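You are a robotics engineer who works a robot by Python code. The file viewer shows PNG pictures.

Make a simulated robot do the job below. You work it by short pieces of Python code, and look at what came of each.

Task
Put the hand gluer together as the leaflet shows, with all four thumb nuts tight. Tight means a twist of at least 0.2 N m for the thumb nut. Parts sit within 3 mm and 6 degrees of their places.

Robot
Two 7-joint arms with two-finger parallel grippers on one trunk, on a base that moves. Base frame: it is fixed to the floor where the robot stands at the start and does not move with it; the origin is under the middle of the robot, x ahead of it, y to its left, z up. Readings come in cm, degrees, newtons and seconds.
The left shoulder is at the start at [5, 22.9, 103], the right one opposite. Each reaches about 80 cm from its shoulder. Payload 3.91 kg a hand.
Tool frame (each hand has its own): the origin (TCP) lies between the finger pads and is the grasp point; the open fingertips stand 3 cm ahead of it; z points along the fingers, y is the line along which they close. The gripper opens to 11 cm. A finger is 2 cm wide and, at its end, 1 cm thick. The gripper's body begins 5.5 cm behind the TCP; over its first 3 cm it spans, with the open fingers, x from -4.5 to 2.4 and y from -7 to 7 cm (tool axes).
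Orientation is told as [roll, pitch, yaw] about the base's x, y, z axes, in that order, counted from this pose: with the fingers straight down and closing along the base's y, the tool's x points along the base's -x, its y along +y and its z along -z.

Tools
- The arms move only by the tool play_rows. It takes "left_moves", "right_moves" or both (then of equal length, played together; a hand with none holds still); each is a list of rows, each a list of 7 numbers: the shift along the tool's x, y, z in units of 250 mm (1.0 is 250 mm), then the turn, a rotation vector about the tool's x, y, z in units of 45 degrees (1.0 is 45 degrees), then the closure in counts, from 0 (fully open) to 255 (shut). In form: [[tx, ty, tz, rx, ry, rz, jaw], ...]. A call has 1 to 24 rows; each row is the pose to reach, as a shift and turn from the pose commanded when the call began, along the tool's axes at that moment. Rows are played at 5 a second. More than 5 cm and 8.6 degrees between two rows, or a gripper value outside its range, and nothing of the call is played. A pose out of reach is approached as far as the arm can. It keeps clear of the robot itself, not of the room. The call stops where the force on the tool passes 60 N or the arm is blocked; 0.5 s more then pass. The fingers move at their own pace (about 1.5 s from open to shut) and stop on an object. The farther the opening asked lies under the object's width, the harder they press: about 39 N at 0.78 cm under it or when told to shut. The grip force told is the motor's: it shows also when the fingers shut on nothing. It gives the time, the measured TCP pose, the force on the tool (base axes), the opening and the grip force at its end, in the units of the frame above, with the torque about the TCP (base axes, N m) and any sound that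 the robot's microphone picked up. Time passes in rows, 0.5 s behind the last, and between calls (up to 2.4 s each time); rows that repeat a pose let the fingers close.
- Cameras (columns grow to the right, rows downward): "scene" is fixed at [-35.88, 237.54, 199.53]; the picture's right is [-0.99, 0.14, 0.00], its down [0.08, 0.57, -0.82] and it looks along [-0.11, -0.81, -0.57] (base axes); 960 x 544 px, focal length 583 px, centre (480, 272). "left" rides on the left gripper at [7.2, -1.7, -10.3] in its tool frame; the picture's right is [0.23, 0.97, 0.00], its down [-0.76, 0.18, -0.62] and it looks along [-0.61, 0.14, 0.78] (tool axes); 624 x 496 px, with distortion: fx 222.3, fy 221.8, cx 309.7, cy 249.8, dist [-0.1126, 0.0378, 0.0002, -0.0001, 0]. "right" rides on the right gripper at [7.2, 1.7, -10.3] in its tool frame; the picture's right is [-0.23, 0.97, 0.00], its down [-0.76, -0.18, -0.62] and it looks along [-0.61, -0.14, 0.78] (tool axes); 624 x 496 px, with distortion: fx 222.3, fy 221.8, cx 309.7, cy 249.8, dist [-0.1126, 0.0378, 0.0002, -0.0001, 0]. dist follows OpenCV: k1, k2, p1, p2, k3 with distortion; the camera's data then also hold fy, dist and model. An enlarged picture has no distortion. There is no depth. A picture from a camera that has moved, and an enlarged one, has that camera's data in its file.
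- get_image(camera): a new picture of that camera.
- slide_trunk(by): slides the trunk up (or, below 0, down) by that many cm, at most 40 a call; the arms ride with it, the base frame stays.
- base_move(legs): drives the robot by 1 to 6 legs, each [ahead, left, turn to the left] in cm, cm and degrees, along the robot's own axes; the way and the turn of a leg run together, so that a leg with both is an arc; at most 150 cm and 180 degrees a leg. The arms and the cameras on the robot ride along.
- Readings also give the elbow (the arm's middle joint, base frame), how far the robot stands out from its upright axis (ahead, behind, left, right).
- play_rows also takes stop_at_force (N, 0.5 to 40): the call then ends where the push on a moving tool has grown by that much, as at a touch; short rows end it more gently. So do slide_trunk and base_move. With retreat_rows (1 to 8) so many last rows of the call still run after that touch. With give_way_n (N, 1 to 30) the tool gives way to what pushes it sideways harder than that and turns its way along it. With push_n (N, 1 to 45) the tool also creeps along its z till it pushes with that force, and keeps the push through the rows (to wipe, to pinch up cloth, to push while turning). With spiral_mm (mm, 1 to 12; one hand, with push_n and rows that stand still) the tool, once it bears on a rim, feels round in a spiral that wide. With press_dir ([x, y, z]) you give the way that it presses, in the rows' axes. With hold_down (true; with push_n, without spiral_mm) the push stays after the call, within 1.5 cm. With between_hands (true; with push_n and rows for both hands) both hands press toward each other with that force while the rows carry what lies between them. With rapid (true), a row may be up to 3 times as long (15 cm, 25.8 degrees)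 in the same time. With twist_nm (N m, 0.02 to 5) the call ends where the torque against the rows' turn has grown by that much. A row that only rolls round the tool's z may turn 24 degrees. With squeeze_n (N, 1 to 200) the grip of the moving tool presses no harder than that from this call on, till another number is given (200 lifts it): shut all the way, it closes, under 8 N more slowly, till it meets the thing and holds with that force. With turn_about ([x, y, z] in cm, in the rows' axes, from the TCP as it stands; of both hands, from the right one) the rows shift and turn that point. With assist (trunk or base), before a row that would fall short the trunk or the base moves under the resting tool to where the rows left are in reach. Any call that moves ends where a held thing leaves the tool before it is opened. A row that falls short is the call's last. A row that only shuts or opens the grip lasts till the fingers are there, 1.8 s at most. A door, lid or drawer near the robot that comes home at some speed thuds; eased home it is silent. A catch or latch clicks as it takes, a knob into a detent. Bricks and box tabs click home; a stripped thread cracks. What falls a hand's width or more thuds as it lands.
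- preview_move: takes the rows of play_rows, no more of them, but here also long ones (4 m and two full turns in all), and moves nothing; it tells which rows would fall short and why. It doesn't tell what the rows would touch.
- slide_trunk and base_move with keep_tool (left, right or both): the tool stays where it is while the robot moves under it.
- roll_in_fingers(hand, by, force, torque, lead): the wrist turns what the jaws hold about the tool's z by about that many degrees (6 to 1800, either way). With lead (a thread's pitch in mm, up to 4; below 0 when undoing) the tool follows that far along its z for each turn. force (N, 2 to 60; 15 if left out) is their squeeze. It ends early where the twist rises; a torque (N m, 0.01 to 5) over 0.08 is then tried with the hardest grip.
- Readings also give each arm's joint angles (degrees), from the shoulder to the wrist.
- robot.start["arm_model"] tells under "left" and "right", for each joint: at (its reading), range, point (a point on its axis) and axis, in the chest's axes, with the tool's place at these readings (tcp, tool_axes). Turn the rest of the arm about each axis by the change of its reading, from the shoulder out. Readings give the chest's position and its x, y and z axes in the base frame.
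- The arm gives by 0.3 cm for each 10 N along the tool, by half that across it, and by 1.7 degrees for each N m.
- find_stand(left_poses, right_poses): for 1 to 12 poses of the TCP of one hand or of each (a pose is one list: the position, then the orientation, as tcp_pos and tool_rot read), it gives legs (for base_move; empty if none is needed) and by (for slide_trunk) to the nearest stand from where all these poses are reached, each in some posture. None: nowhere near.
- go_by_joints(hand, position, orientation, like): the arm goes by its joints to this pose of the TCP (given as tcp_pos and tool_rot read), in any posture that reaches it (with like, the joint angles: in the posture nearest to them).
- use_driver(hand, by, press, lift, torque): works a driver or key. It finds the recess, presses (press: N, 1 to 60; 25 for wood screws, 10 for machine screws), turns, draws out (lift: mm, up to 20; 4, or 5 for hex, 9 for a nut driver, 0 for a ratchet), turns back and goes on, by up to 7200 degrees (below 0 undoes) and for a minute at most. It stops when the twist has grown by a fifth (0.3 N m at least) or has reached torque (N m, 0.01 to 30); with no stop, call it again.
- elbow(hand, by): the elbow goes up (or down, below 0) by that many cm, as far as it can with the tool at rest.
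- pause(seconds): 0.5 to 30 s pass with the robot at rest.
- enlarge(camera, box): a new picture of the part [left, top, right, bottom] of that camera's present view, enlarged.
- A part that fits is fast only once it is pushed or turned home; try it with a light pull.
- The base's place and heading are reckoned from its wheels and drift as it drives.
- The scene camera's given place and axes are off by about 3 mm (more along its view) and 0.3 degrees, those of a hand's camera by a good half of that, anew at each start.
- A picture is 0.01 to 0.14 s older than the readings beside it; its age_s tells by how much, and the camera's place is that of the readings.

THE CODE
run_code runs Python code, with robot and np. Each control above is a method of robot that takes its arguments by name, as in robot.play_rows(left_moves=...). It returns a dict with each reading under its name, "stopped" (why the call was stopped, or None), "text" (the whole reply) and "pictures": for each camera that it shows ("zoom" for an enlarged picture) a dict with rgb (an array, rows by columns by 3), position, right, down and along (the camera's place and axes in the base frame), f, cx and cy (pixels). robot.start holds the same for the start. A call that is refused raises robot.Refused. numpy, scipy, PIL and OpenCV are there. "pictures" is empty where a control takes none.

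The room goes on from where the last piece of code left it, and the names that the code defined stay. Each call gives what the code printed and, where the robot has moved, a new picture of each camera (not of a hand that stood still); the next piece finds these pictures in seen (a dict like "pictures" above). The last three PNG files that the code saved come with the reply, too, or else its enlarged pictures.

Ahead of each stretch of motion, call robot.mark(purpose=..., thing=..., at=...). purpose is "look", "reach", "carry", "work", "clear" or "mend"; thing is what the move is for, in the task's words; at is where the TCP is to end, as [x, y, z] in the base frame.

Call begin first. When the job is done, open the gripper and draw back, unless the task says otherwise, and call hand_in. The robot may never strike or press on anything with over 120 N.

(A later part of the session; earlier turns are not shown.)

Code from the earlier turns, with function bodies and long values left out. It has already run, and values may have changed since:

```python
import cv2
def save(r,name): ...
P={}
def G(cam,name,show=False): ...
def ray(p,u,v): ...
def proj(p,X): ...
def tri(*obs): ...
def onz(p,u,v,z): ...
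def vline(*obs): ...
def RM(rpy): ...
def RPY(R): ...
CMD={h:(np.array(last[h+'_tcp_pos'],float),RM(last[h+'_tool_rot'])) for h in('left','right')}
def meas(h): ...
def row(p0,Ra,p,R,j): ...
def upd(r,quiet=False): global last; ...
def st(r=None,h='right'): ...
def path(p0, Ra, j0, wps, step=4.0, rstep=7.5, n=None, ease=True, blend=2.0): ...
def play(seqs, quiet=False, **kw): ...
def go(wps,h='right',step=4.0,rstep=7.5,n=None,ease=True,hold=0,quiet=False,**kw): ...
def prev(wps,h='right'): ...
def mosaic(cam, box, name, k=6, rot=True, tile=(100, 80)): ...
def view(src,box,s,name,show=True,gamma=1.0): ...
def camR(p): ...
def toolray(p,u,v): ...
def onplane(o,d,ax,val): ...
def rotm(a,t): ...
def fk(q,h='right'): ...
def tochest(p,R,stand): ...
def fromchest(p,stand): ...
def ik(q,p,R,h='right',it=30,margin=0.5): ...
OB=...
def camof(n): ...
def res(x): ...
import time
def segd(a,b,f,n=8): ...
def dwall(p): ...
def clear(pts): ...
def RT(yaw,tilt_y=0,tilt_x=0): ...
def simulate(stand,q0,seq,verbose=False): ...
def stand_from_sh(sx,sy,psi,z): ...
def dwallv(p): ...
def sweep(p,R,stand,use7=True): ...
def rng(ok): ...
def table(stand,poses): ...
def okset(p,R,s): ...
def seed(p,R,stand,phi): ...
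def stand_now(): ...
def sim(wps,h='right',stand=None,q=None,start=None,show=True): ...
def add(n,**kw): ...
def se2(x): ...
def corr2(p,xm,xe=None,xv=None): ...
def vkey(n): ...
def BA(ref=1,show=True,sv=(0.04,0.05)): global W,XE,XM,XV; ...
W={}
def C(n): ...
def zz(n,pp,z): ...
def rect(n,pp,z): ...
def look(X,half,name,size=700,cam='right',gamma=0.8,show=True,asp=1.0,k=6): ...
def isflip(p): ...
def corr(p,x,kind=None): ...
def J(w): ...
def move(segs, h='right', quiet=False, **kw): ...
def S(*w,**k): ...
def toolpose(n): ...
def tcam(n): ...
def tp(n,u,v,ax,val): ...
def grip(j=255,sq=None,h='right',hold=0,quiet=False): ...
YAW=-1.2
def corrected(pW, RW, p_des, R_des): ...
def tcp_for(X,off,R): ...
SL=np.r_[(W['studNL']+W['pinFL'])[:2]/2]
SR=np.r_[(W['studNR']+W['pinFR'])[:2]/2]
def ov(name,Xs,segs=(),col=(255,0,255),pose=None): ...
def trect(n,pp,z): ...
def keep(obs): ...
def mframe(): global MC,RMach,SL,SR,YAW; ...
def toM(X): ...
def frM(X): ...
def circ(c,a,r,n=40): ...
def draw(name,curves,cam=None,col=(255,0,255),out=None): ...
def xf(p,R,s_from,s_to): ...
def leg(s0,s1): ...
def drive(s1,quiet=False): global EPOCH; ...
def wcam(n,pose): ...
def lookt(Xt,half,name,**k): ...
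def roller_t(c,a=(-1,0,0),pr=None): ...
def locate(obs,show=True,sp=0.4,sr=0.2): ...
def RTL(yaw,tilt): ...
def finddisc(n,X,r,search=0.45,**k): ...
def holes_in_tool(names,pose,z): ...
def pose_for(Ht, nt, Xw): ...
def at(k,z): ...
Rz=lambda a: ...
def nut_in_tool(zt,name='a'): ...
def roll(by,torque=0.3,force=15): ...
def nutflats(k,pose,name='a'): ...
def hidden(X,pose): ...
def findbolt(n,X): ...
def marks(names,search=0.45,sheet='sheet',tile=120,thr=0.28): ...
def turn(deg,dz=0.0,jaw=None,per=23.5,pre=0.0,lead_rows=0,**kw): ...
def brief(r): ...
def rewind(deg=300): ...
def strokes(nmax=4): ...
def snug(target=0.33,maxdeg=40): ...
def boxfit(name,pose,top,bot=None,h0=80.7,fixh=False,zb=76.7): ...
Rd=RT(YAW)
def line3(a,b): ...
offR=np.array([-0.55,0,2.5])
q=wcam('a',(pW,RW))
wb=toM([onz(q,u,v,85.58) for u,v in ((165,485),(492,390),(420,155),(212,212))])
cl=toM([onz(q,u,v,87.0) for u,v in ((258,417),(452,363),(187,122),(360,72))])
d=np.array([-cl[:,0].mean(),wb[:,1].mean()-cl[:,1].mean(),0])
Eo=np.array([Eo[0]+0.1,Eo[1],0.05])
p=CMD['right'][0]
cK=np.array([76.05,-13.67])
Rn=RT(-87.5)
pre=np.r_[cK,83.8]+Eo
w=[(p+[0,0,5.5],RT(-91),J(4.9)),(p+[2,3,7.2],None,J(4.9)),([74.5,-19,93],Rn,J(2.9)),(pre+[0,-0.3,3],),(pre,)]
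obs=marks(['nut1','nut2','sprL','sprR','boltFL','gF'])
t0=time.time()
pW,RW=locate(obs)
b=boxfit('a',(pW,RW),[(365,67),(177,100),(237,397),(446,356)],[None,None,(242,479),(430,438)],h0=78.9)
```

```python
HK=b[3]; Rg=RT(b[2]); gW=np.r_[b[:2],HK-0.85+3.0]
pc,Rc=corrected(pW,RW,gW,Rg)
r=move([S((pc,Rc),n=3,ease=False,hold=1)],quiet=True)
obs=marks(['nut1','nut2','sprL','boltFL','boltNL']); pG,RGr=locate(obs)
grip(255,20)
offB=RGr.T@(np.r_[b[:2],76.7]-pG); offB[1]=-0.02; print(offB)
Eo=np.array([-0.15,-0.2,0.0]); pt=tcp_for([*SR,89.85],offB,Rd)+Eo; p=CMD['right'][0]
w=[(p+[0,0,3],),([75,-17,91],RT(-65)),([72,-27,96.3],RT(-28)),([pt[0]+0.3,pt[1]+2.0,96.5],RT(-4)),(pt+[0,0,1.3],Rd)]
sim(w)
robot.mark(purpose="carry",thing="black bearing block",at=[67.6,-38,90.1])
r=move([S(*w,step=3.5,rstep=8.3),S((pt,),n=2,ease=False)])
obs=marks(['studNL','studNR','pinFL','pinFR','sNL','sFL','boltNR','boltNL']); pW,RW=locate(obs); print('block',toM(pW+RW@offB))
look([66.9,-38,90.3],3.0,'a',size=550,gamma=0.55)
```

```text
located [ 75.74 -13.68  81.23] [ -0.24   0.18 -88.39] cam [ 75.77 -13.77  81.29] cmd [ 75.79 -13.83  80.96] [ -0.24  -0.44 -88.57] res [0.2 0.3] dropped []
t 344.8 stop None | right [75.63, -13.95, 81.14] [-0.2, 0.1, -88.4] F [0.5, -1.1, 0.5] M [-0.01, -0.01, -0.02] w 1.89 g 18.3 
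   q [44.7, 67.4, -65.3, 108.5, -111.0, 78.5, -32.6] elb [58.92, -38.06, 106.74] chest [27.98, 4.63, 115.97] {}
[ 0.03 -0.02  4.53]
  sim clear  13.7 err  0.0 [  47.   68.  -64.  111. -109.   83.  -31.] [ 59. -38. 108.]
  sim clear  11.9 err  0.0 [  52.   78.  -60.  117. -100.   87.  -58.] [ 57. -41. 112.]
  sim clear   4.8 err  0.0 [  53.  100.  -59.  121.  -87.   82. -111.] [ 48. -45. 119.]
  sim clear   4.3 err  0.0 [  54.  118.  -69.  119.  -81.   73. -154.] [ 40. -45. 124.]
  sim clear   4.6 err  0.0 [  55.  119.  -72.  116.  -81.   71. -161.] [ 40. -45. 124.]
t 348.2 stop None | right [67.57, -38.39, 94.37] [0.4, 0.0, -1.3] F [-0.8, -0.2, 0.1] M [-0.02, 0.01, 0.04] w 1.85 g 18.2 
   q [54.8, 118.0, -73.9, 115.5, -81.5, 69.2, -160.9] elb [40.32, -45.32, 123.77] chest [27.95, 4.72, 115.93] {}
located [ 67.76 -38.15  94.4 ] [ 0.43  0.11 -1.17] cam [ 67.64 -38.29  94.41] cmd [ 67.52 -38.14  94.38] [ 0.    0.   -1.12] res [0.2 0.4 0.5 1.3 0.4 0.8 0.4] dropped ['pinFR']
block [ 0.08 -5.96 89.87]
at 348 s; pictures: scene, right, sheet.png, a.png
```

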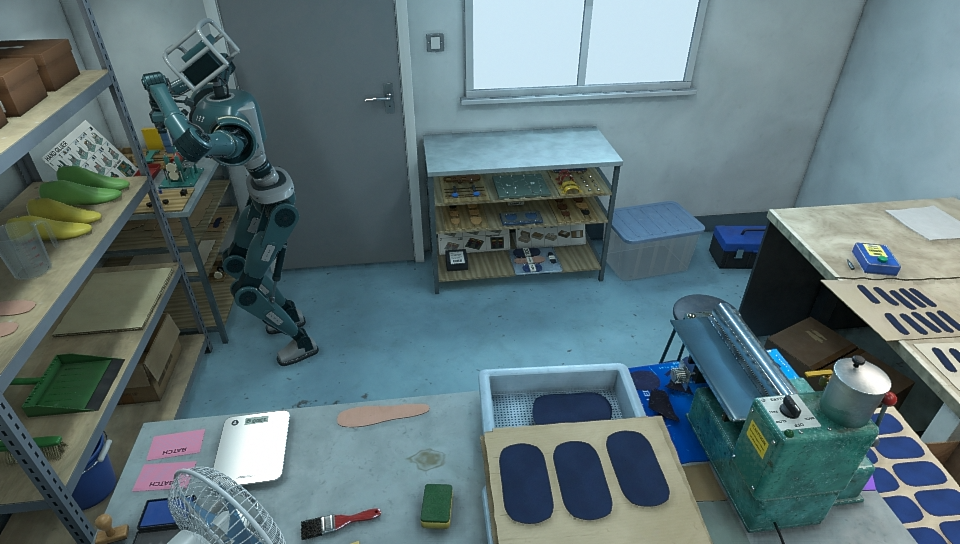

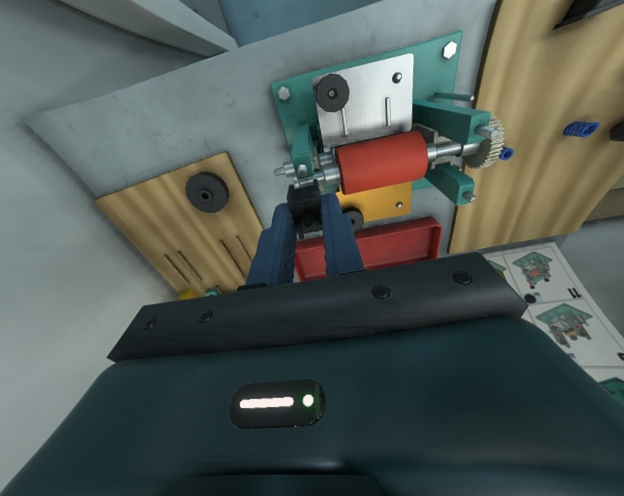

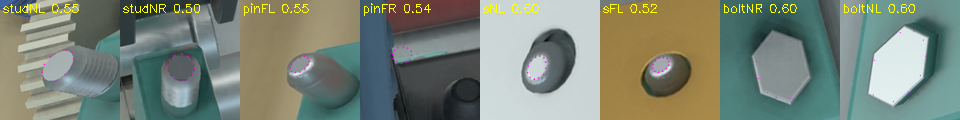

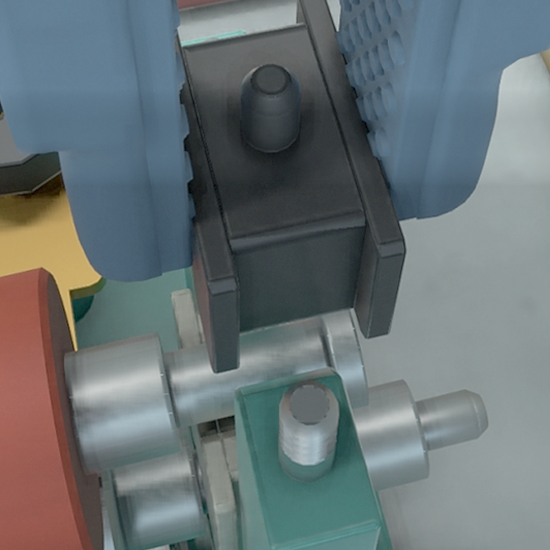

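```python
q=wcam('a',(pW,RW)); print('collars',toM([onz(q,u,v,85.65) for u,v in((158,338),(182,455),(322,314))]))
bc=np.array([tp('a',u,v,2,offB[2]-0.03) for u,v in((214,372),(390,334))]); print(bc)
offB=np.array([bc[:,0].mean()-1.52,bc[:,1].mean(),offB[2]]); print(offB,toM(pW+RW@offB))
pc,Rc=corrected(pW,RW,tcp_for([*SR,89.5],offB,Rd),Rd)
r=move([S((pc,Rc),n=1,hold=1),S((pc+[0,0,-0.8],),n=2,ease=False),S((pc+[0,0,-2.6],),step=0.9,ease=False),S((pc+[0,0,-4.1],),step=0.3,ease=False)],stop_at_force=6)
obs=marks(['studNL','studNR','pinFL','sNL','sFL','boltNR','boltNL']); pW,RW=locate(obs); print('block',toM(pW+RW@offB))
```

```text
collars [[ 0.83 -4.53 85.65]
 [-0.83 -4.55 85.65]
 [ 0.64 -6.87 85.65]]
[[ 1.51  0.94  4.5 ]
 [ 1.53 -1.01  4.5 ]]
[ 0.   -0.04  4.53] [ 0.11 -5.98 89.87]
t 351.5 stop stopped in row 11 (right hand): the force on the tool changed by as much as was asked; the commanded pose now lies on the row's line, as far along as the tool got | right [67.34, -38.07, 90.12] [0.1, -0.3, -1.0] F [0.7, 0.1, 0.5] M [-0.06, 0.0, 0.01] w 1.85 g 18.0 
   q [52.3, 115.1, -79.3, 115.2, -85.7, 61.7, -159.0] elb [41.56, -45.38, 123.04] chest [27.93, 4.74, 115.92] {}
located [ 67.57 -37.91  90.18] [ 0.08 -0.19 -0.86] cam [ 67.44 -38.2   90.25] cmd [ 67.34 -38.07  90.12] [ 0.1 -0.3 -1. ] res [0.2 0.1 0.8 1.6 0.9 0.7 0.5] dropped []
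block [-0.06 -5.77 85.64]
at 352 s; pictures: scene, right, sheet.png
```

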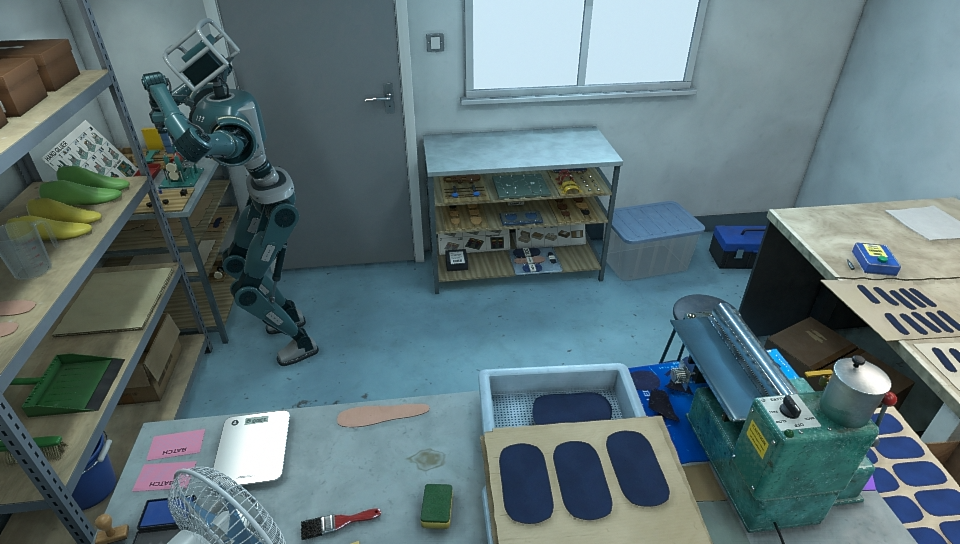

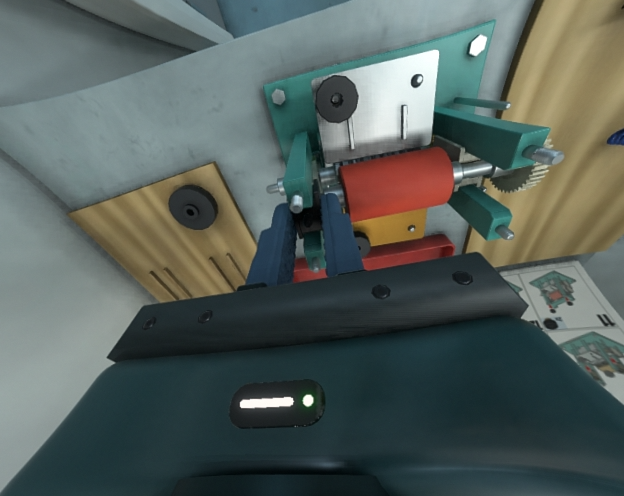

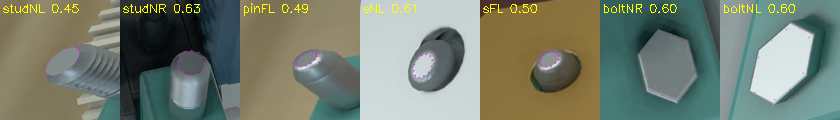

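```python
Eo=np.array([-0.1,-0.15,-0.1]); p=CMD['right'][0]
cK=np.array([61.75,-12.05]); Rn=RT(-95.8); pre=np.r_[cK,83.8]+Eo
w=[(p+[0,0,3.8],RT(-1),J(2.45)),(p+[-0.3,3,5.3],RT(-9),J(2.9)),([65.5,-24,95.3],RT(-45)),([63,-16,92],RT(-78)),(pre+[0,-0.3,3],Rn),(pre,)]
sim(w)
robot.mark(purpose="reach",thing="second black bearing block",at=[61.8,-12.05,81.2])
r=move([S(jaw=J(2.45)),S(*w,step=3.5,rstep=8.3)])
obs=marks(['nut1','nut2','sprL','sprR','boltFL','boltNL','gN']); pW,RW=locate(obs)
look([*cK,78.3],2.7,'a',size=500,gamma=0.5)
```

```text
sim clear   4.6 err  0.0 [  54.  118.  -74.  116.  -82.   68. -160.] [ 40. -45. 124.]
  sim clear   4.7 err  0.0 [  54.  118.  -70.  121.  -82.   71. -146.] [ 40. -45. 124.]
  sim clear   4.5 err  0.0 [ 51. 107. -61. 136. -89.  76. -84.] [ 45. -45. 121.]
  sim clear   4.6 err  0.0 [  48.   90.  -61.  143. -100.   82.  -29.] [ 52. -44. 116.]
  sim clear   8.4 err  0.0 [  42.   79.  -67.  142. -114.   82.   -2.] [ 56. -42. 111.]
  sim clear  11.4 err  0.0 [  39.   76.  -70.  139. -120.   79.   -2.] [ 56. -41. 109.]
t 355.5 stop None | right [61.47, -12.24, 83.62] [-0.1, -0.1, -95.5] F [0.6, 1.0, -0.1] M [0.04, 0.03, -0.04] w 2.87 g 0.0 
   q [39.3, 76.3, -69.7, 138.8, -119.6, 79.7, -1.8] elb [56.15, -41.03, 109.2] chest [27.96, 4.77, 115.77] {}
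located [ 61.75 -12.03  83.68] [ -0.13  -0.17 -95.48] cam [ 61.61 -12.1   83.7 ] cmd [ 61.65 -12.2   83.7 ] [  0.    0.  -95.8] res [0.3 0.7 1.1] dropped []
at 355 s; pictures: scene, right, sheet.png, a.png
```

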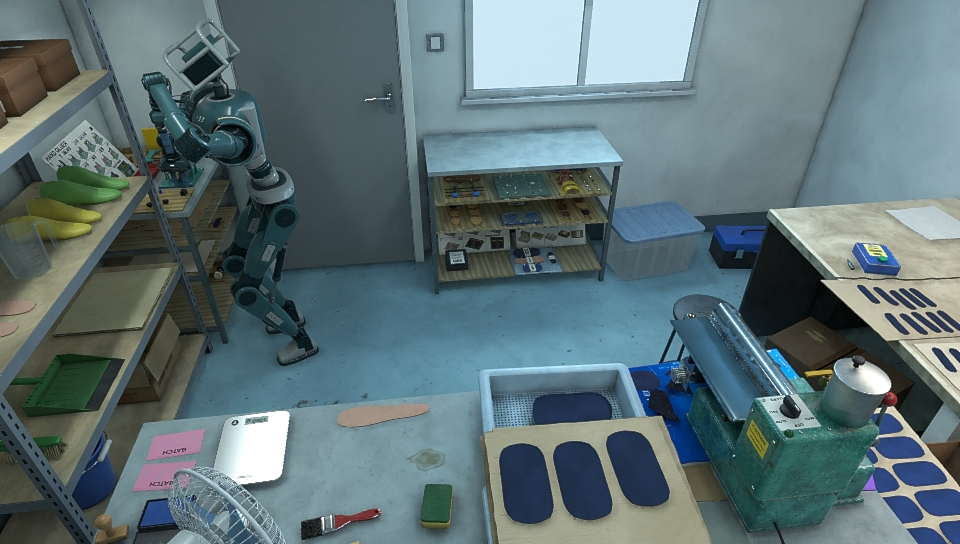

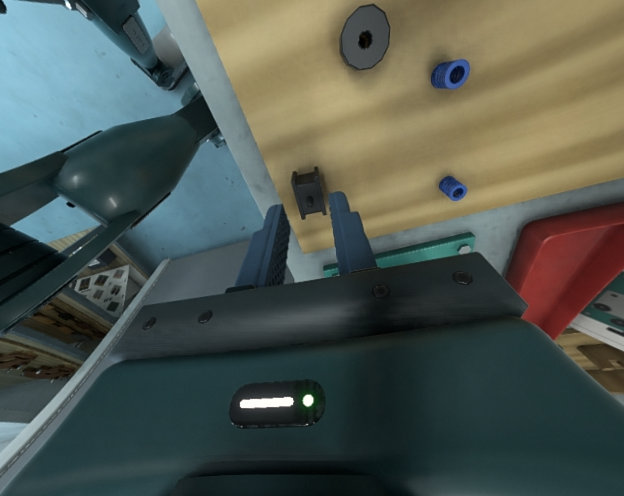

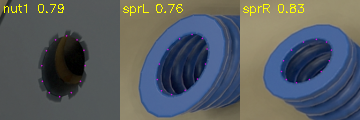

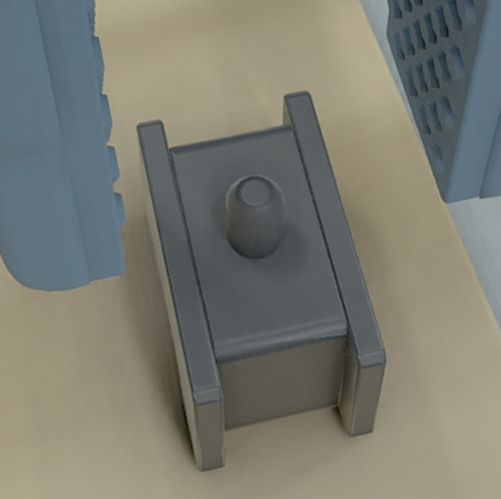

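```python
b=boxfit('a',(pW,RW),[(308,90),(136,123),(193,396),(386,354)],[None,None,(198,472),(373,433)],h0=79.06)
print('pin top',tri((wcam('a',(pW,RW)),255,193),(C('m2'),455,750),(C('l3'),932,1150)))
Rg=RT(b[2]); gW=np.r_[b[:2],b[3]-0.85+3.0]
pc,Rc=corrected(pW,RW,gW,Rg)
r=move([S((pc,Rc),n=3,ease=False,hold=1)],quiet=True)
obs=marks(['nut1','sprR','sprL','boltFL','boltNL']); pG,RGr=locate(obs)
grip(255,20)
offB=RGr.T@(np.r_[b[:2],b[3]-2.36]-pG); offB[1]=-0.03; print(offB)
Eo=np.array([-0.15,-0.1,0.0]); pt=tcp_for([*SL,89.85],offB,Rd)+Eo; p=CMD['right'][0]
w=[(p+[0,0,3],RT(-92)),([64,-15,91],RT(-55)),([67,-21,96.3],RT(-18)),([pt[0],pt[1]+1.5,96.4],RT(-3)),(pt+[0,0,1.3],Rd)]
sim(w)
robot.mark(purpose="carry",thing="second black bearing block",at=[67.9,-26.4,90.1])
r=move([S(*w,step=3.5,rstep=8.3),S((pt,),n=2,ease=False)])
obs=marks(['studNL','studNR','pinFR','sNL','gN','gF','boltNL','boltFL']); pW,RW=locate(obs); print('block',toM(pW+RW@offB))
look([67.1,-26.4,90.3],3.0,'a',size=550,gamma=0.55)
```

```text
box [ 61.84 -11.97 -95.61  79.07] rms px 1.3
pin top (array([ 61.82, -12.05,  79.82]), array([0.03, 0.05, 0.03]))
located [ 61.79 -12.03  81.21] [  0.12  -0.   -95.86] cam [ 61.77 -12.01  81.24] cmd [ 61.74 -12.14  81.25] [  0.13   0.17 -95.93] res [0.2 0.4 0.2] dropped []
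t 357.5 stop None | right [61.56, -12.08, 81.22] [0.0, -0.1, -95.9] F [0.2, 0.2, 0.1] M [0.01, 0.01, -0.02] w 1.88 g 17.2 
   q [36.6, 74.6, -71.6, 135.9, -123.7, 77.0, -1.4] elb [56.44, -40.79, 108.12] chest [27.96, 4.77, 115.77] {}
[ 0.06 -0.03  4.49]
  sim clear  11.4 err  0.0 [  40.   77.  -69.  139. -119.   80.   -5.] [ 56. -41. 109.]
  sim clear   8.6 err  0.0 [  49.   86.  -63.  141. -102.   83.  -51.] [ 54. -43. 114.]
  sim clear   5.2 err  0.0 [  54.   99.  -58.  134.  -89.   84. -105.] [ 49. -45. 118.]
  sim clear   4.5 err  0.0 [  54.  105.  -60.  131.  -87.   80. -130.] [ 46. -45. 120.]
  sim clear   4.5 err  0.0 [  53.  107.  -62.  129.  -87.   78. -135.] [ 45. -45. 121.]
t 361.1 stop None | right [67.85, -26.33, 94.35] [0.1, 0.3, -1.0] F [0.5, 0.2, 0.5] M [0.01, 0.02, -0.01] w 1.88 g 16.4 
   q [51.1, 106.8, -62.5, 129.0, -87.9, 75.6, -134.8] elb [45.51, -45.14, 120.91] chest [27.85, 4.78, 115.56] {}
located [ 67.94 -26.32  94.37] [ 0.14  0.38 -0.92] cam [ 67.77 -26.41  94.42] cmd [ 67.78 -26.44  94.34] [ 0.    0.   -1.12] res [0.2 0.1 0.5 0.6 0.7 1.  0.4] dropped ['gF']
block [-0.02  5.83 89.88]
at 361 s; pictures: scene, right, sheet.png, a.png
```

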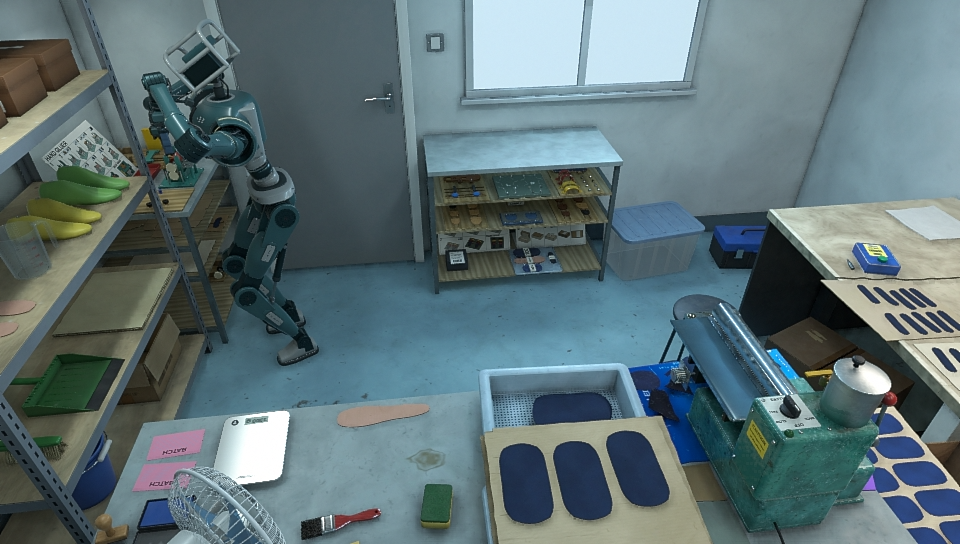

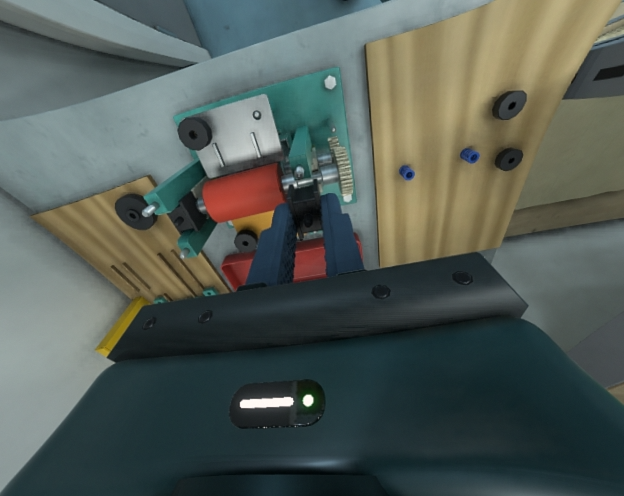

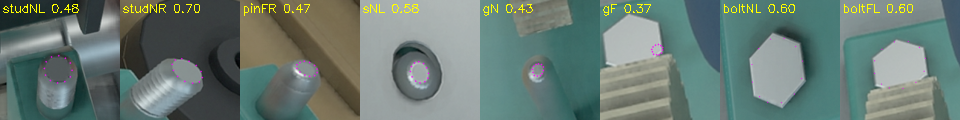

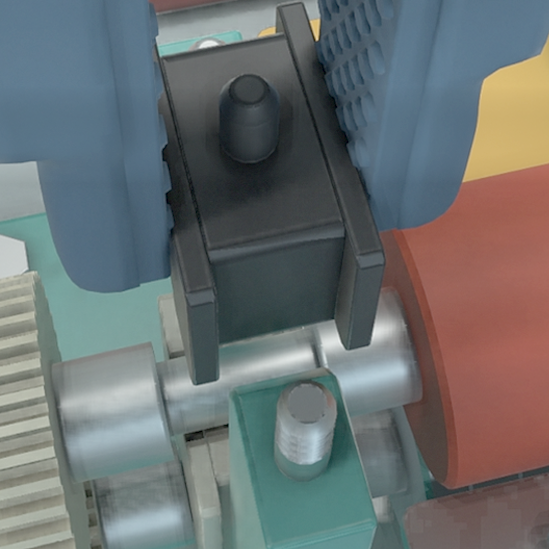

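```python
print(CMD['right'] if isinstance(CMD,dict) else CMD, pW, offB, SL)
pc,Rc=corrected(pW,RW,tcp_for([*SL,89.5],offB,Rd),Rd)
print(pc,RPY(Rc))
robot.mark(purpose="carry",thing="left black block",at=list(pc+[0,0,-4.1]))
r=move([S((pc,Rc),n=1,hold=1),S((pc+[0,0,-0.8],),n=2,ease=False),S((pc+[0,0,-2.6],),step=0.9,ease=False),S((pc+[0,0,-4.1],),step=0.3,ease=False)],stop_at_force=6)
print(r['text'][:900])
```

```text
(array([ 67.78, -26.44,  94.34]), array([[-1.  ,  0.02,  0.  ],
       [ 0.02,  1.  ,  0.  ],
       [ 0.  ,  0.  , -1.  ]])) [ 67.94 -26.32  94.37] [ 0.06 -0.03  4.49] [ 67.87 -26.37]
[ 67.78 -26.46  93.96] [-0.14 -0.38 -1.32]
t 364.0 stop None | right [67.68, -26.34, 89.83] [0.2, -0.3, -1.1] F [-0.8, -0.1, 0.4] M [-0.03, 0.03, 0.0] w 1.88 g 17.2 
   q [46.9, 104.3, -67.8, 128.0, -94.7, 68.1, -132.7] elb [47.35, -45.29, 119.86] chest [27.86, 4.78, 115.56] {}
time: 364.0
left_tcp_pos: [42.05, 33.35, 120.88]
left_tool_rot: [0.0, 0.1, -0.3]
left_force: [0.6, -0.1, 0.0]
left_moment: [0.01, -0.02, -0.02]
left_width: 11.02
left_grip_force: 0.1
left_joint angles: [130.4, 59.9, -74.8, 127.9, -39.5, 112.7, -118.1]
left_elbow: [28.0, 56.91, 127.23]
right_tcp_pos: [67.68, -26.34, 89.83]
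right_tool_rot: [0.2, -0.3, -1.1]
right_force: [-0.8, -0.1, 0.4]
right_moment: [-0.03, 0.03, 0.0]
right_width: 1.88
right_grip_force: 17.2
right_joint angles: [46.9, 104.3, -67.8, 128.0, -94.7, 68.1, -132.7]
right_elbow: [47.35, -45.29, 119.86]
right joints allow a turn about the tool's z of: [300.0, -40.0]
trunk travel left (down, up): [-37.8, 12.5]
robot x, y, heading: [28.36, 4.66, 19.8]
stands out: [31.8, 29.5, 55.0, 59.6]
chest position: [27.86, 4.78, 115.56]
chest axes: [[0.9421, 0.3353, -0.0001], [-0.3353, 0.9421, 0.0], [0.0001, 0.0, 1.0]]
stops so far: 1
at 364 s; pictures: scene, right
```

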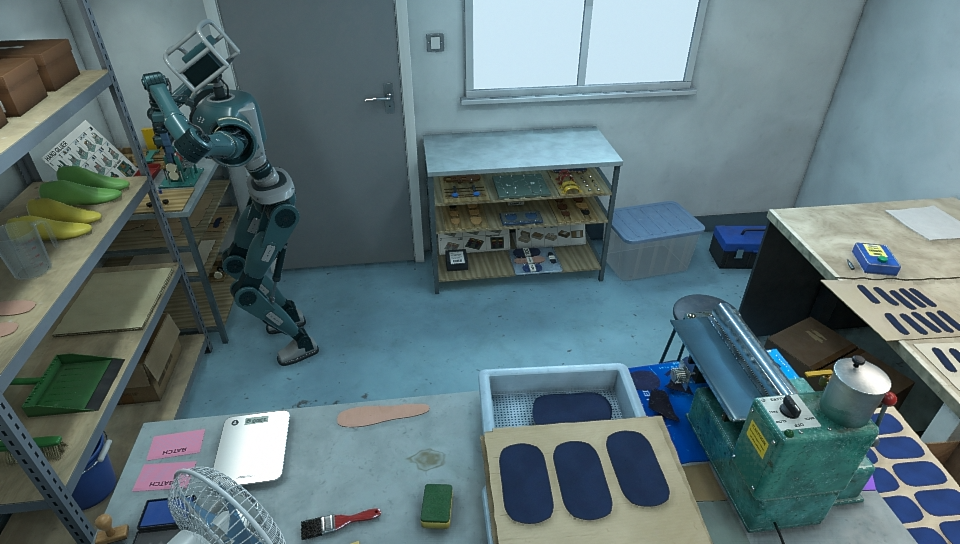

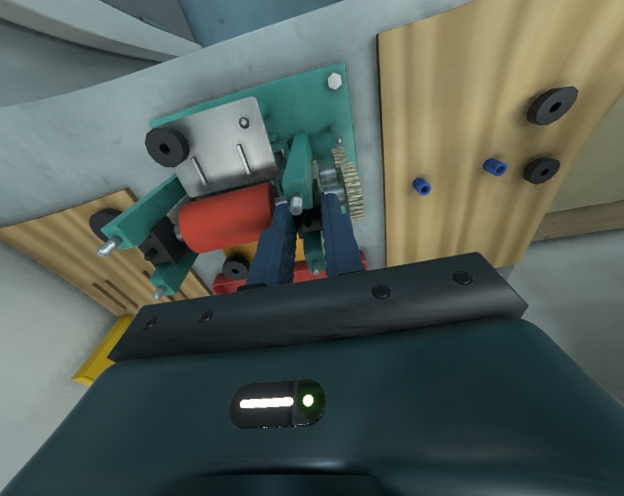

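```python
import inspect
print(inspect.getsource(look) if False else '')
z=robot.enlarge(camera='right',box=[250,140,380,270])
z2=robot.enlarge(camera='right',box=[90,180,220,310])
from PIL import Image
Image.fromarray(z['pictures']['zoom']['rgb']).save('a.png');Image.fromarray(z2['pictures']['zoom']['rgb']).save('b.png')
```

```text
at 364 s; pictures: a.png, b.png
```

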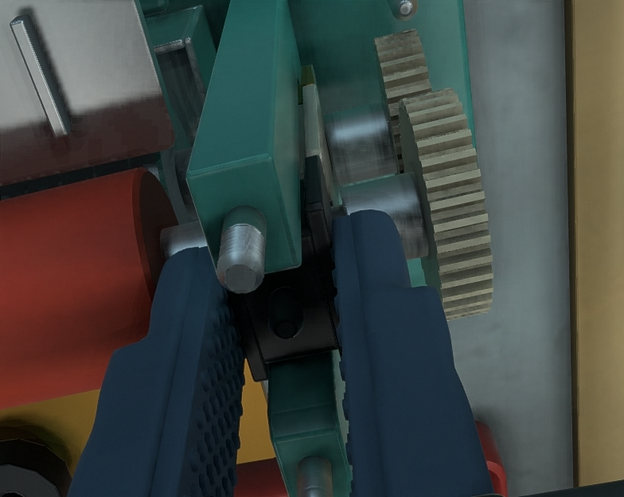

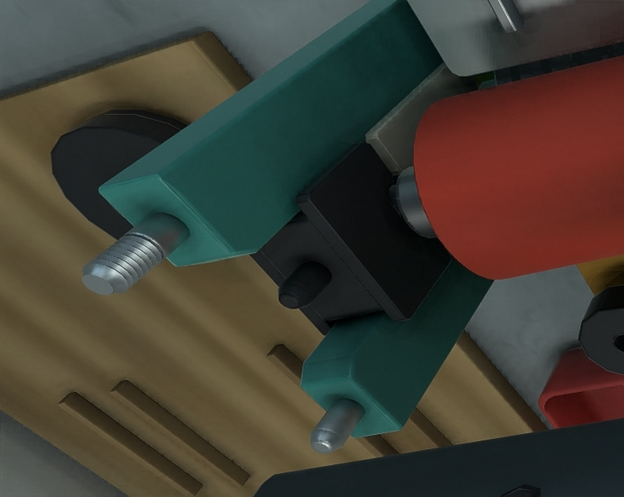

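```python
obs=marks(['studNL','studNR','pinFR','boltNL','sprL','sprR','nut1','nut2'])
print(obs)
pW,RW=locate(obs); print(pW,RPY(RW))
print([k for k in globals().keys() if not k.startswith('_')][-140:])
```

```text
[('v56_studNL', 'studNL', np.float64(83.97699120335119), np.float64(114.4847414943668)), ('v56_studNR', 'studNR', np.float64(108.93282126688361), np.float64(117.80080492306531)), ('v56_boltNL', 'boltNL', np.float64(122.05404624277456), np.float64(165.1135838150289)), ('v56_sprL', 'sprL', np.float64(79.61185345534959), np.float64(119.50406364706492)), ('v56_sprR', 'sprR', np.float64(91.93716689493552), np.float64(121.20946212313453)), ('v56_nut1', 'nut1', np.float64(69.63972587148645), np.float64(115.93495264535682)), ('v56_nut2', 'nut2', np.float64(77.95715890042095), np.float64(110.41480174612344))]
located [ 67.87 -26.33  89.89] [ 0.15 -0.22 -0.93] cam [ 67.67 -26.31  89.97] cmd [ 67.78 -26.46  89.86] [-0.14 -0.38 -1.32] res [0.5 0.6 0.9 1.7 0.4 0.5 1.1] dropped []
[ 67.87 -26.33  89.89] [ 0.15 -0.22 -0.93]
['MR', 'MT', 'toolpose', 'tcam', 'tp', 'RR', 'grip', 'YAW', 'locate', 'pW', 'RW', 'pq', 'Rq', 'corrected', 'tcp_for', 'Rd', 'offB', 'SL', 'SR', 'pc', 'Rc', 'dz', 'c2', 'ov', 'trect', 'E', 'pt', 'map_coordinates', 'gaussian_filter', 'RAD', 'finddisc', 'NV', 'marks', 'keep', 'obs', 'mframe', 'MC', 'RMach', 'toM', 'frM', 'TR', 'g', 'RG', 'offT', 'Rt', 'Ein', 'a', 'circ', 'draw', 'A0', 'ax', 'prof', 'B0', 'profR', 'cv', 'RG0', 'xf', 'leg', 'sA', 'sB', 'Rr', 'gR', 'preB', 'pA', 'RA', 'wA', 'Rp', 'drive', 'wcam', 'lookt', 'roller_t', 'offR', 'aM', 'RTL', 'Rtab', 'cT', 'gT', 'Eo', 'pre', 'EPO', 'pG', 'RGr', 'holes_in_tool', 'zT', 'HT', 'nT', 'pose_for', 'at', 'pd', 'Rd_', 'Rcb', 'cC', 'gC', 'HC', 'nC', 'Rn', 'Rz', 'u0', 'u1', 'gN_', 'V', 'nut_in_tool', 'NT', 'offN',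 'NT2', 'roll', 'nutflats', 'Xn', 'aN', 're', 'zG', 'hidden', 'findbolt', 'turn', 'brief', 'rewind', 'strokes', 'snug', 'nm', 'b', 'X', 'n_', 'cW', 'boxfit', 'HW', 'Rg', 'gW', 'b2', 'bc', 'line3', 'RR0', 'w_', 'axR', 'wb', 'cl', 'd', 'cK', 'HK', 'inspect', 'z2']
at 364 s; pictures: sheet.png
```

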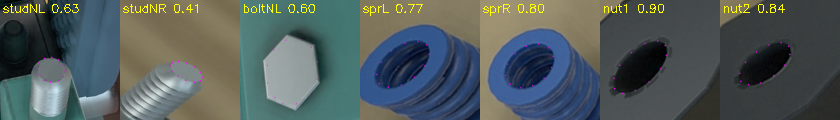

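```python
look([*SL,88.5],1.6,'a',size=560,gamma=0.5); look([*SR,88.5],1.6,'b',size=560,gamma=0.5)
for n,Sx in (('a',SL),('b',SR)):
    q=wcam(n,(pW,RW))
    img=(255*(P[n]['rgb']/255.)**0.5).astype(np.uint8)
    for zz,col in ((88.75,(255,0,255)),):
        uv=proj(q,circ([*Sx,zz],[0,0,1],0.25)).T; cv2.polylines(img,[np.round(uv*8).astype(np.int32)],False,col,1,cv2.LINE_AA,3)
    Image.fromarray(img).save(n+'.png')
```

```text
at 364 s; pictures: a.png, b.png
```

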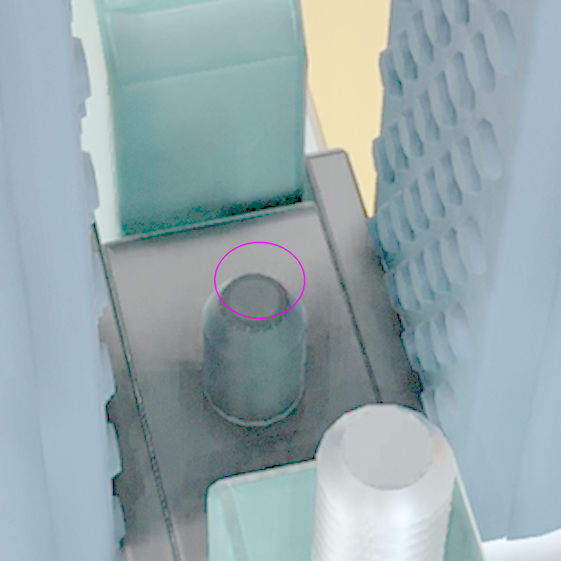

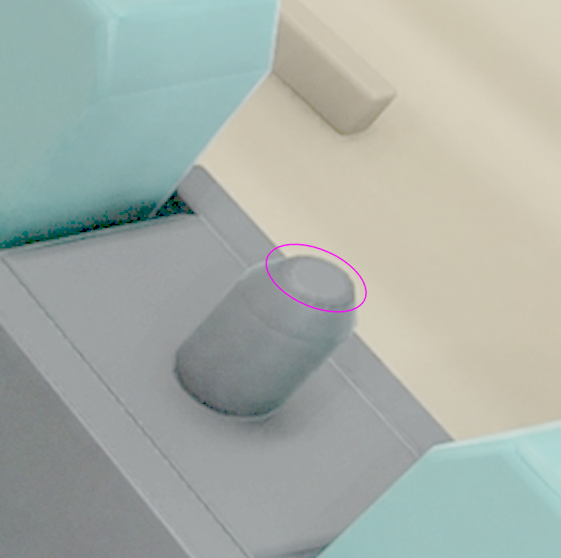

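```python
p0,R0=CMD['right']
robot.mark(purpose="clear",thing="left black block",at=list(p0+[0,0,5]))
r=grip(J(2.45),quiet=True); brief(r)
OFF=np.array([-0.12,-0.12,0])
tg=np.r_[W['sprR'][:2],83.2]+OFF
robot.mark(purpose="reach",thing="blue spring",at=list(tg-[0,0,3]))
wps=[(p0+[0,0,4.6],R0),(p0+[0.8,3,5.6],Rd,J(2.8)),(np.r_[tg[:2]+[-0.5,-1.0],93.5],Rd,J(3.2)),(tg,Rd,J(3.2))]
sim([w[:2] for w in wps])
r=move([S(wps[0],step=2.2,ease=False),S(*wps[1:],step=3.2)],stop_at_force=None) if False else move([S(*wps,step=3.0)])
obs=marks(['sprR','sprL','nut1','nut2','gN','gF','boltNL','boltFL','studNL']); pW,RW=locate(obs)
```

```text
t 364.5 z 89.83 yaw -1.1 q7 -132.7 F [0.3, 0.2, -0.5] M [-0.01, 0.02, 0.01] w 2.46 g 0.1 
  sim clear   4.6 err  0.0 [  51.  107.  -62.  129.  -88.   75. -134.] [ 45. -45. 121.]
  sim clear   4.9 err  0.0 [  51.  101.  -58.  130.  -88.   81. -129.] [ 48. -45. 119.]
  sim clear   6.2 err  0.0 [  51.   80.  -55.  125.  -97.   91. -117.] [ 56. -42. 112.]
  sim clear  11.3 err  0.0 [  42.   74.  -63.  118. -110.   79. -117.] [ 57. -40. 109.]
t 367.2 stop None | right [72.45, -15.05, 83.27] [-0.1, 0.2, -1.2] F [0.4, 0.6, 0.3] M [0.0, -0.02, 0.0] w 3.17 g 0.1 
   q [45.6, 74.1, -66.7, 117.8, -109.3, 78.2, -116.1] elb [57.54, -40.18, 109.22] chest [27.92, 4.79, 115.78] {}
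located [ 72.55 -14.89  83.33] [0.18 0.73 0.39] cam [ 72.39 -15.04  83.38] cmd [ 72.5  -15.16  83.2 ] [0.15 0.37 0.2 ] res [1.2 1.2 0.1 1.  0.1 1.3 0.5 0.5] dropped []
at 367 s; pictures: scene, right, sheet.png
```

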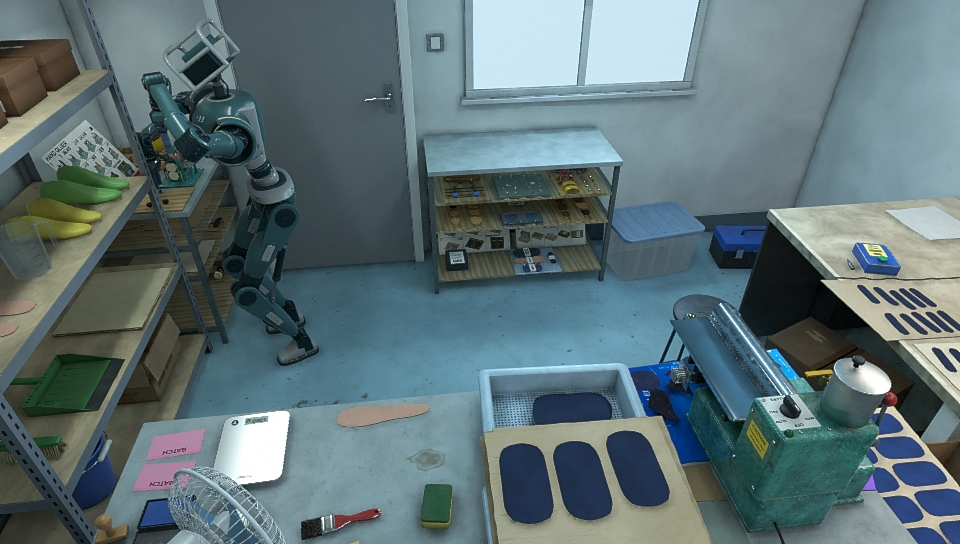

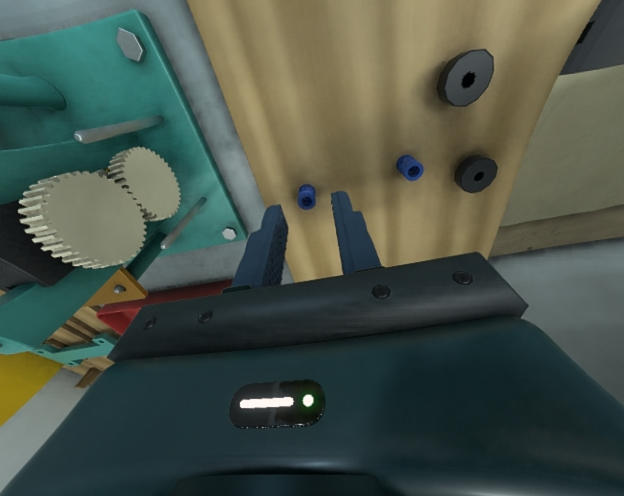

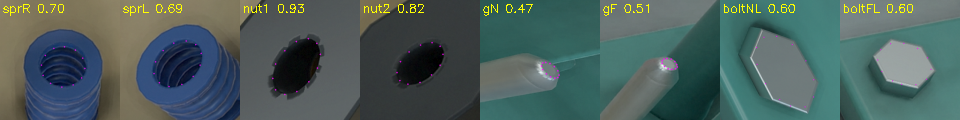

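```python
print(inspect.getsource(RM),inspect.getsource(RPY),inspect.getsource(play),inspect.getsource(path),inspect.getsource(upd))
R0=np.diag([-1.,1,-1])
print(RPY(CMD['right'][1]),RPY(Rd))
pW,RW=locate(obs)
```

```text
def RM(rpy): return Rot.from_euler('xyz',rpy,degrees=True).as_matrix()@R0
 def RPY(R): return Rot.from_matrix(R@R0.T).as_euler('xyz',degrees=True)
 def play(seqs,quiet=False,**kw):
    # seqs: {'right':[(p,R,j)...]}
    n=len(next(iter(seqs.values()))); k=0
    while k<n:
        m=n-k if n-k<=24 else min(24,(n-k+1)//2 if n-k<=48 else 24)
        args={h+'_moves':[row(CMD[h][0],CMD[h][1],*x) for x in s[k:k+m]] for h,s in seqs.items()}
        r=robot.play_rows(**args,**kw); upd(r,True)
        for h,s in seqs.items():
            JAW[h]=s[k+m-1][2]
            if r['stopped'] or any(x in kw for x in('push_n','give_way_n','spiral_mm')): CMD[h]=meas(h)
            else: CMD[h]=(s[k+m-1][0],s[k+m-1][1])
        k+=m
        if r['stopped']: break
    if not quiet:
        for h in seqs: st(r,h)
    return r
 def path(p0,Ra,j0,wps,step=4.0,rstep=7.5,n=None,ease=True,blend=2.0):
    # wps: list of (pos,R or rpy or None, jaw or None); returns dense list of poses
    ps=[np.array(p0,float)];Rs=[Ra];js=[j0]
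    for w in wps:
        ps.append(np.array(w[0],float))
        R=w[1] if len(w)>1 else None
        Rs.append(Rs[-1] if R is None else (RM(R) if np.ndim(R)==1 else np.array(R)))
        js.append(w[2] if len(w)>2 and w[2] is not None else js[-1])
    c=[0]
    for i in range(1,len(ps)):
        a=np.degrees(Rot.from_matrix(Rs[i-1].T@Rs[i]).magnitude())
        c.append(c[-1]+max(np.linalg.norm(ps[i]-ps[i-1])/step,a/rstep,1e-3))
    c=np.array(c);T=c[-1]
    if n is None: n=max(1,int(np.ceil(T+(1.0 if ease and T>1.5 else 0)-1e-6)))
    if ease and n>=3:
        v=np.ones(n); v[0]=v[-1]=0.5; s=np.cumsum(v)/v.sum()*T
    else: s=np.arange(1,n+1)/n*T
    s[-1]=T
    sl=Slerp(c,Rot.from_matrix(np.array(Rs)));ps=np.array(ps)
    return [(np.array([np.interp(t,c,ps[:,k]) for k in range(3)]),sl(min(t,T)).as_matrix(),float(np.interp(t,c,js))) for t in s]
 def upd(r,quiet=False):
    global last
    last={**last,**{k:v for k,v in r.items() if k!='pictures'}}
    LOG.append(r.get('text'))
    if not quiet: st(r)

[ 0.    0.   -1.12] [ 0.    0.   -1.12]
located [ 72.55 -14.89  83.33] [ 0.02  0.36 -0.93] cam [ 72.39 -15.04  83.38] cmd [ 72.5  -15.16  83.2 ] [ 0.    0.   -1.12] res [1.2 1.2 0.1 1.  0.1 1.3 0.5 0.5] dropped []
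at 367 s; pictures: none, as the robot has not moved
```

```python
o=[x for x in obs if x[1]=='sprR'][0]; Xs=onz(wcam(o[0],(pW,RW)),o[2],o[3],W['sprR'][2]); print(Xs,W['sprR'])
pc,Rc=corrected(pW,RW,np.r_[Xs[:2],80.2],Rd)
r=move([S((pc+[0,0,1.0],Rc),n=2,ease=False),S((pc,),n=1,hold=0)],stop_at_force=8)
r=grip(255,12)
offS=nut_in_tool(1.6)
```

```text
[ 72.59 -15.05  78.61] [ 72.62 -15.04  78.61]
t 368.9 stop None | right [72.59, -15.36, 80.18] [-0.1, -0.3, -1.0] F [-0.5, -0.2, -0.4] M [0.03, 0.0, -0.02] w 3.17 g 0.1 
   q [42.7, 72.5, -68.5, 115.0, -113.0, 74.1, -116.3] elb [57.54, -39.85, 108.06] chest [27.92, 4.79, 115.78] {}
t 370.5 stop None | right [72.58, -15.36, 80.16] [-0.1, -0.3, -1.0] F [-0.2, 0.0, 0.4] M [-0.01, 0.0, 0.02] w 1.3 g 10.9 
   q [42.7, 72.5, -68.5, 115.0, -113.0, 74.1, -116.3] elb [57.54, -39.85, 108.06] chest [27.92, 4.79, 115.78] {}
nut in tool [ 0.01 -0.05  1.6 ] 0.6
at 371 s; pictures: scene, right, a.png
```

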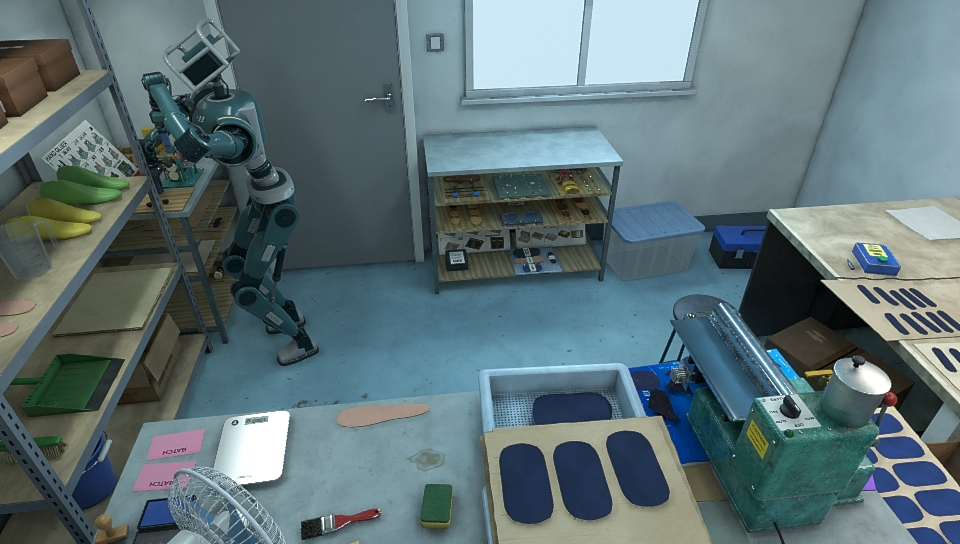

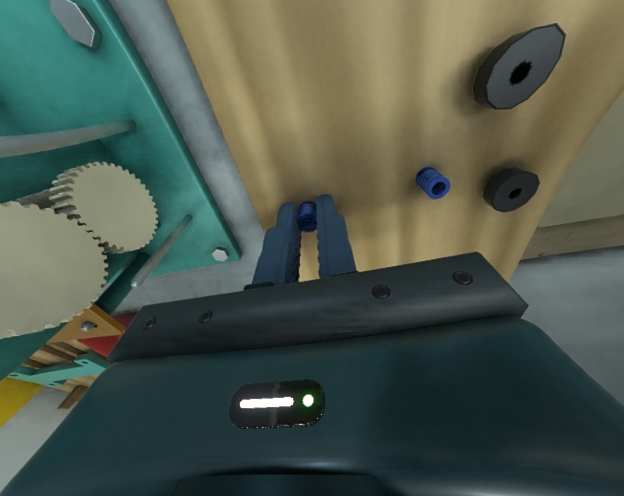

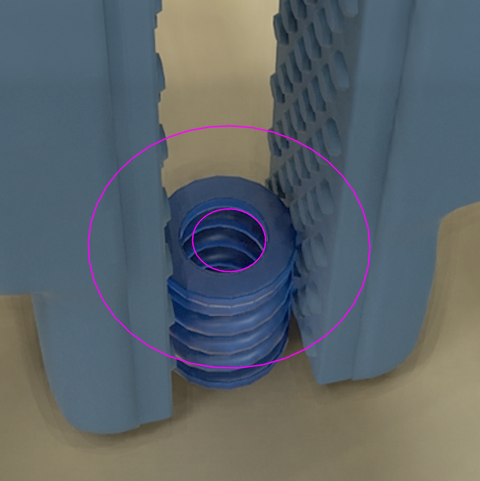

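```python
X=tp('a',222,236,2,1.58); print(X)
offS=np.array([X[0],X[1],3.5])
p0,Ra=CMD['right']
tg=tcp_for([*SR,89.6],offS,Rd)+OFF
robot.mark(purpose="carry",thing="blue spring",at=list(tg-[0,0,1.5]))
wps=[(p0+[0,0,6],Ra),(np.r_[p0[:2]+[-0.5,-2],95.5],Rd),(np.r_[p0[:2]+[-1.5,-7],97],Rd),(np.r_[tg[:2]+[0,2],96.5],Rd),(tg+[0,0,2.0],Rd),(tg,Rd)]
sim(wps)
r=move([S(*wps,step=3.6)])
obs=marks(['studNL','studNR','pinFR','pinFL','boltNR','boltNL','boltFR','wheel','sNL']); pW,RW=locate(obs)
lookt([0,0,3.0],2.2,'a',size=560,gamma=0.6)
```

```text
[-0.02  0.    1.58]
  sim clear  12.2 err  0.0 [  48.   76.  -65.  120. -106.   81. -116.] [ 57. -41. 110.]
  sim clear   9.9 err  0.0 [  56.   83.  -57.  125.  -93.   92. -119.] [ 55. -42. 114.]
  sim clear   6.1 err  0.0 [  56.   95.  -57.  125.  -88.   88. -128.] [ 51. -44. 117.]
  sim clear   4.4 err  0.0 [  55.  118.  -69.  119.  -81.   73. -157.] [ 40. -45. 124.]
  sim clear   4.7 err  0.0 [  55.  119.  -72.  116.  -81.   70. -161.] [ 40. -45. 124.]
  sim clear   4.6 err  0.0 [  54.  117.  -75.  116.  -83.   67. -160.] [ 41. -45. 124.]
t 373.5 stop None | right [67.47, -37.9, 93.06] [0.0, 0.1, -1.1] F [-0.2, 1.2, 0.9] M [0.01, -0.02, 0.0] w 1.27 g 10.9 
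   q [54.6, 116.9, -75.9, 116.0, -83.5, 67.3, -159.5] elb [40.75, -45.6, 123.46] chest [27.97, 4.69, 115.97] {}
located [ 67.63 -37.8   93.16] [ 0.02  0.22 -1.04] cam [ 67.47 -37.91  93.12] cmd [ 67.5  -38.09  93.1 ] [ 0.    0.   -1.12] res [0.  0.3 0.4 1.4 0.3 0.6 1.3] dropped ['boltFR']
at 374 s; pictures: scene, right, sheet.png, a.png
```

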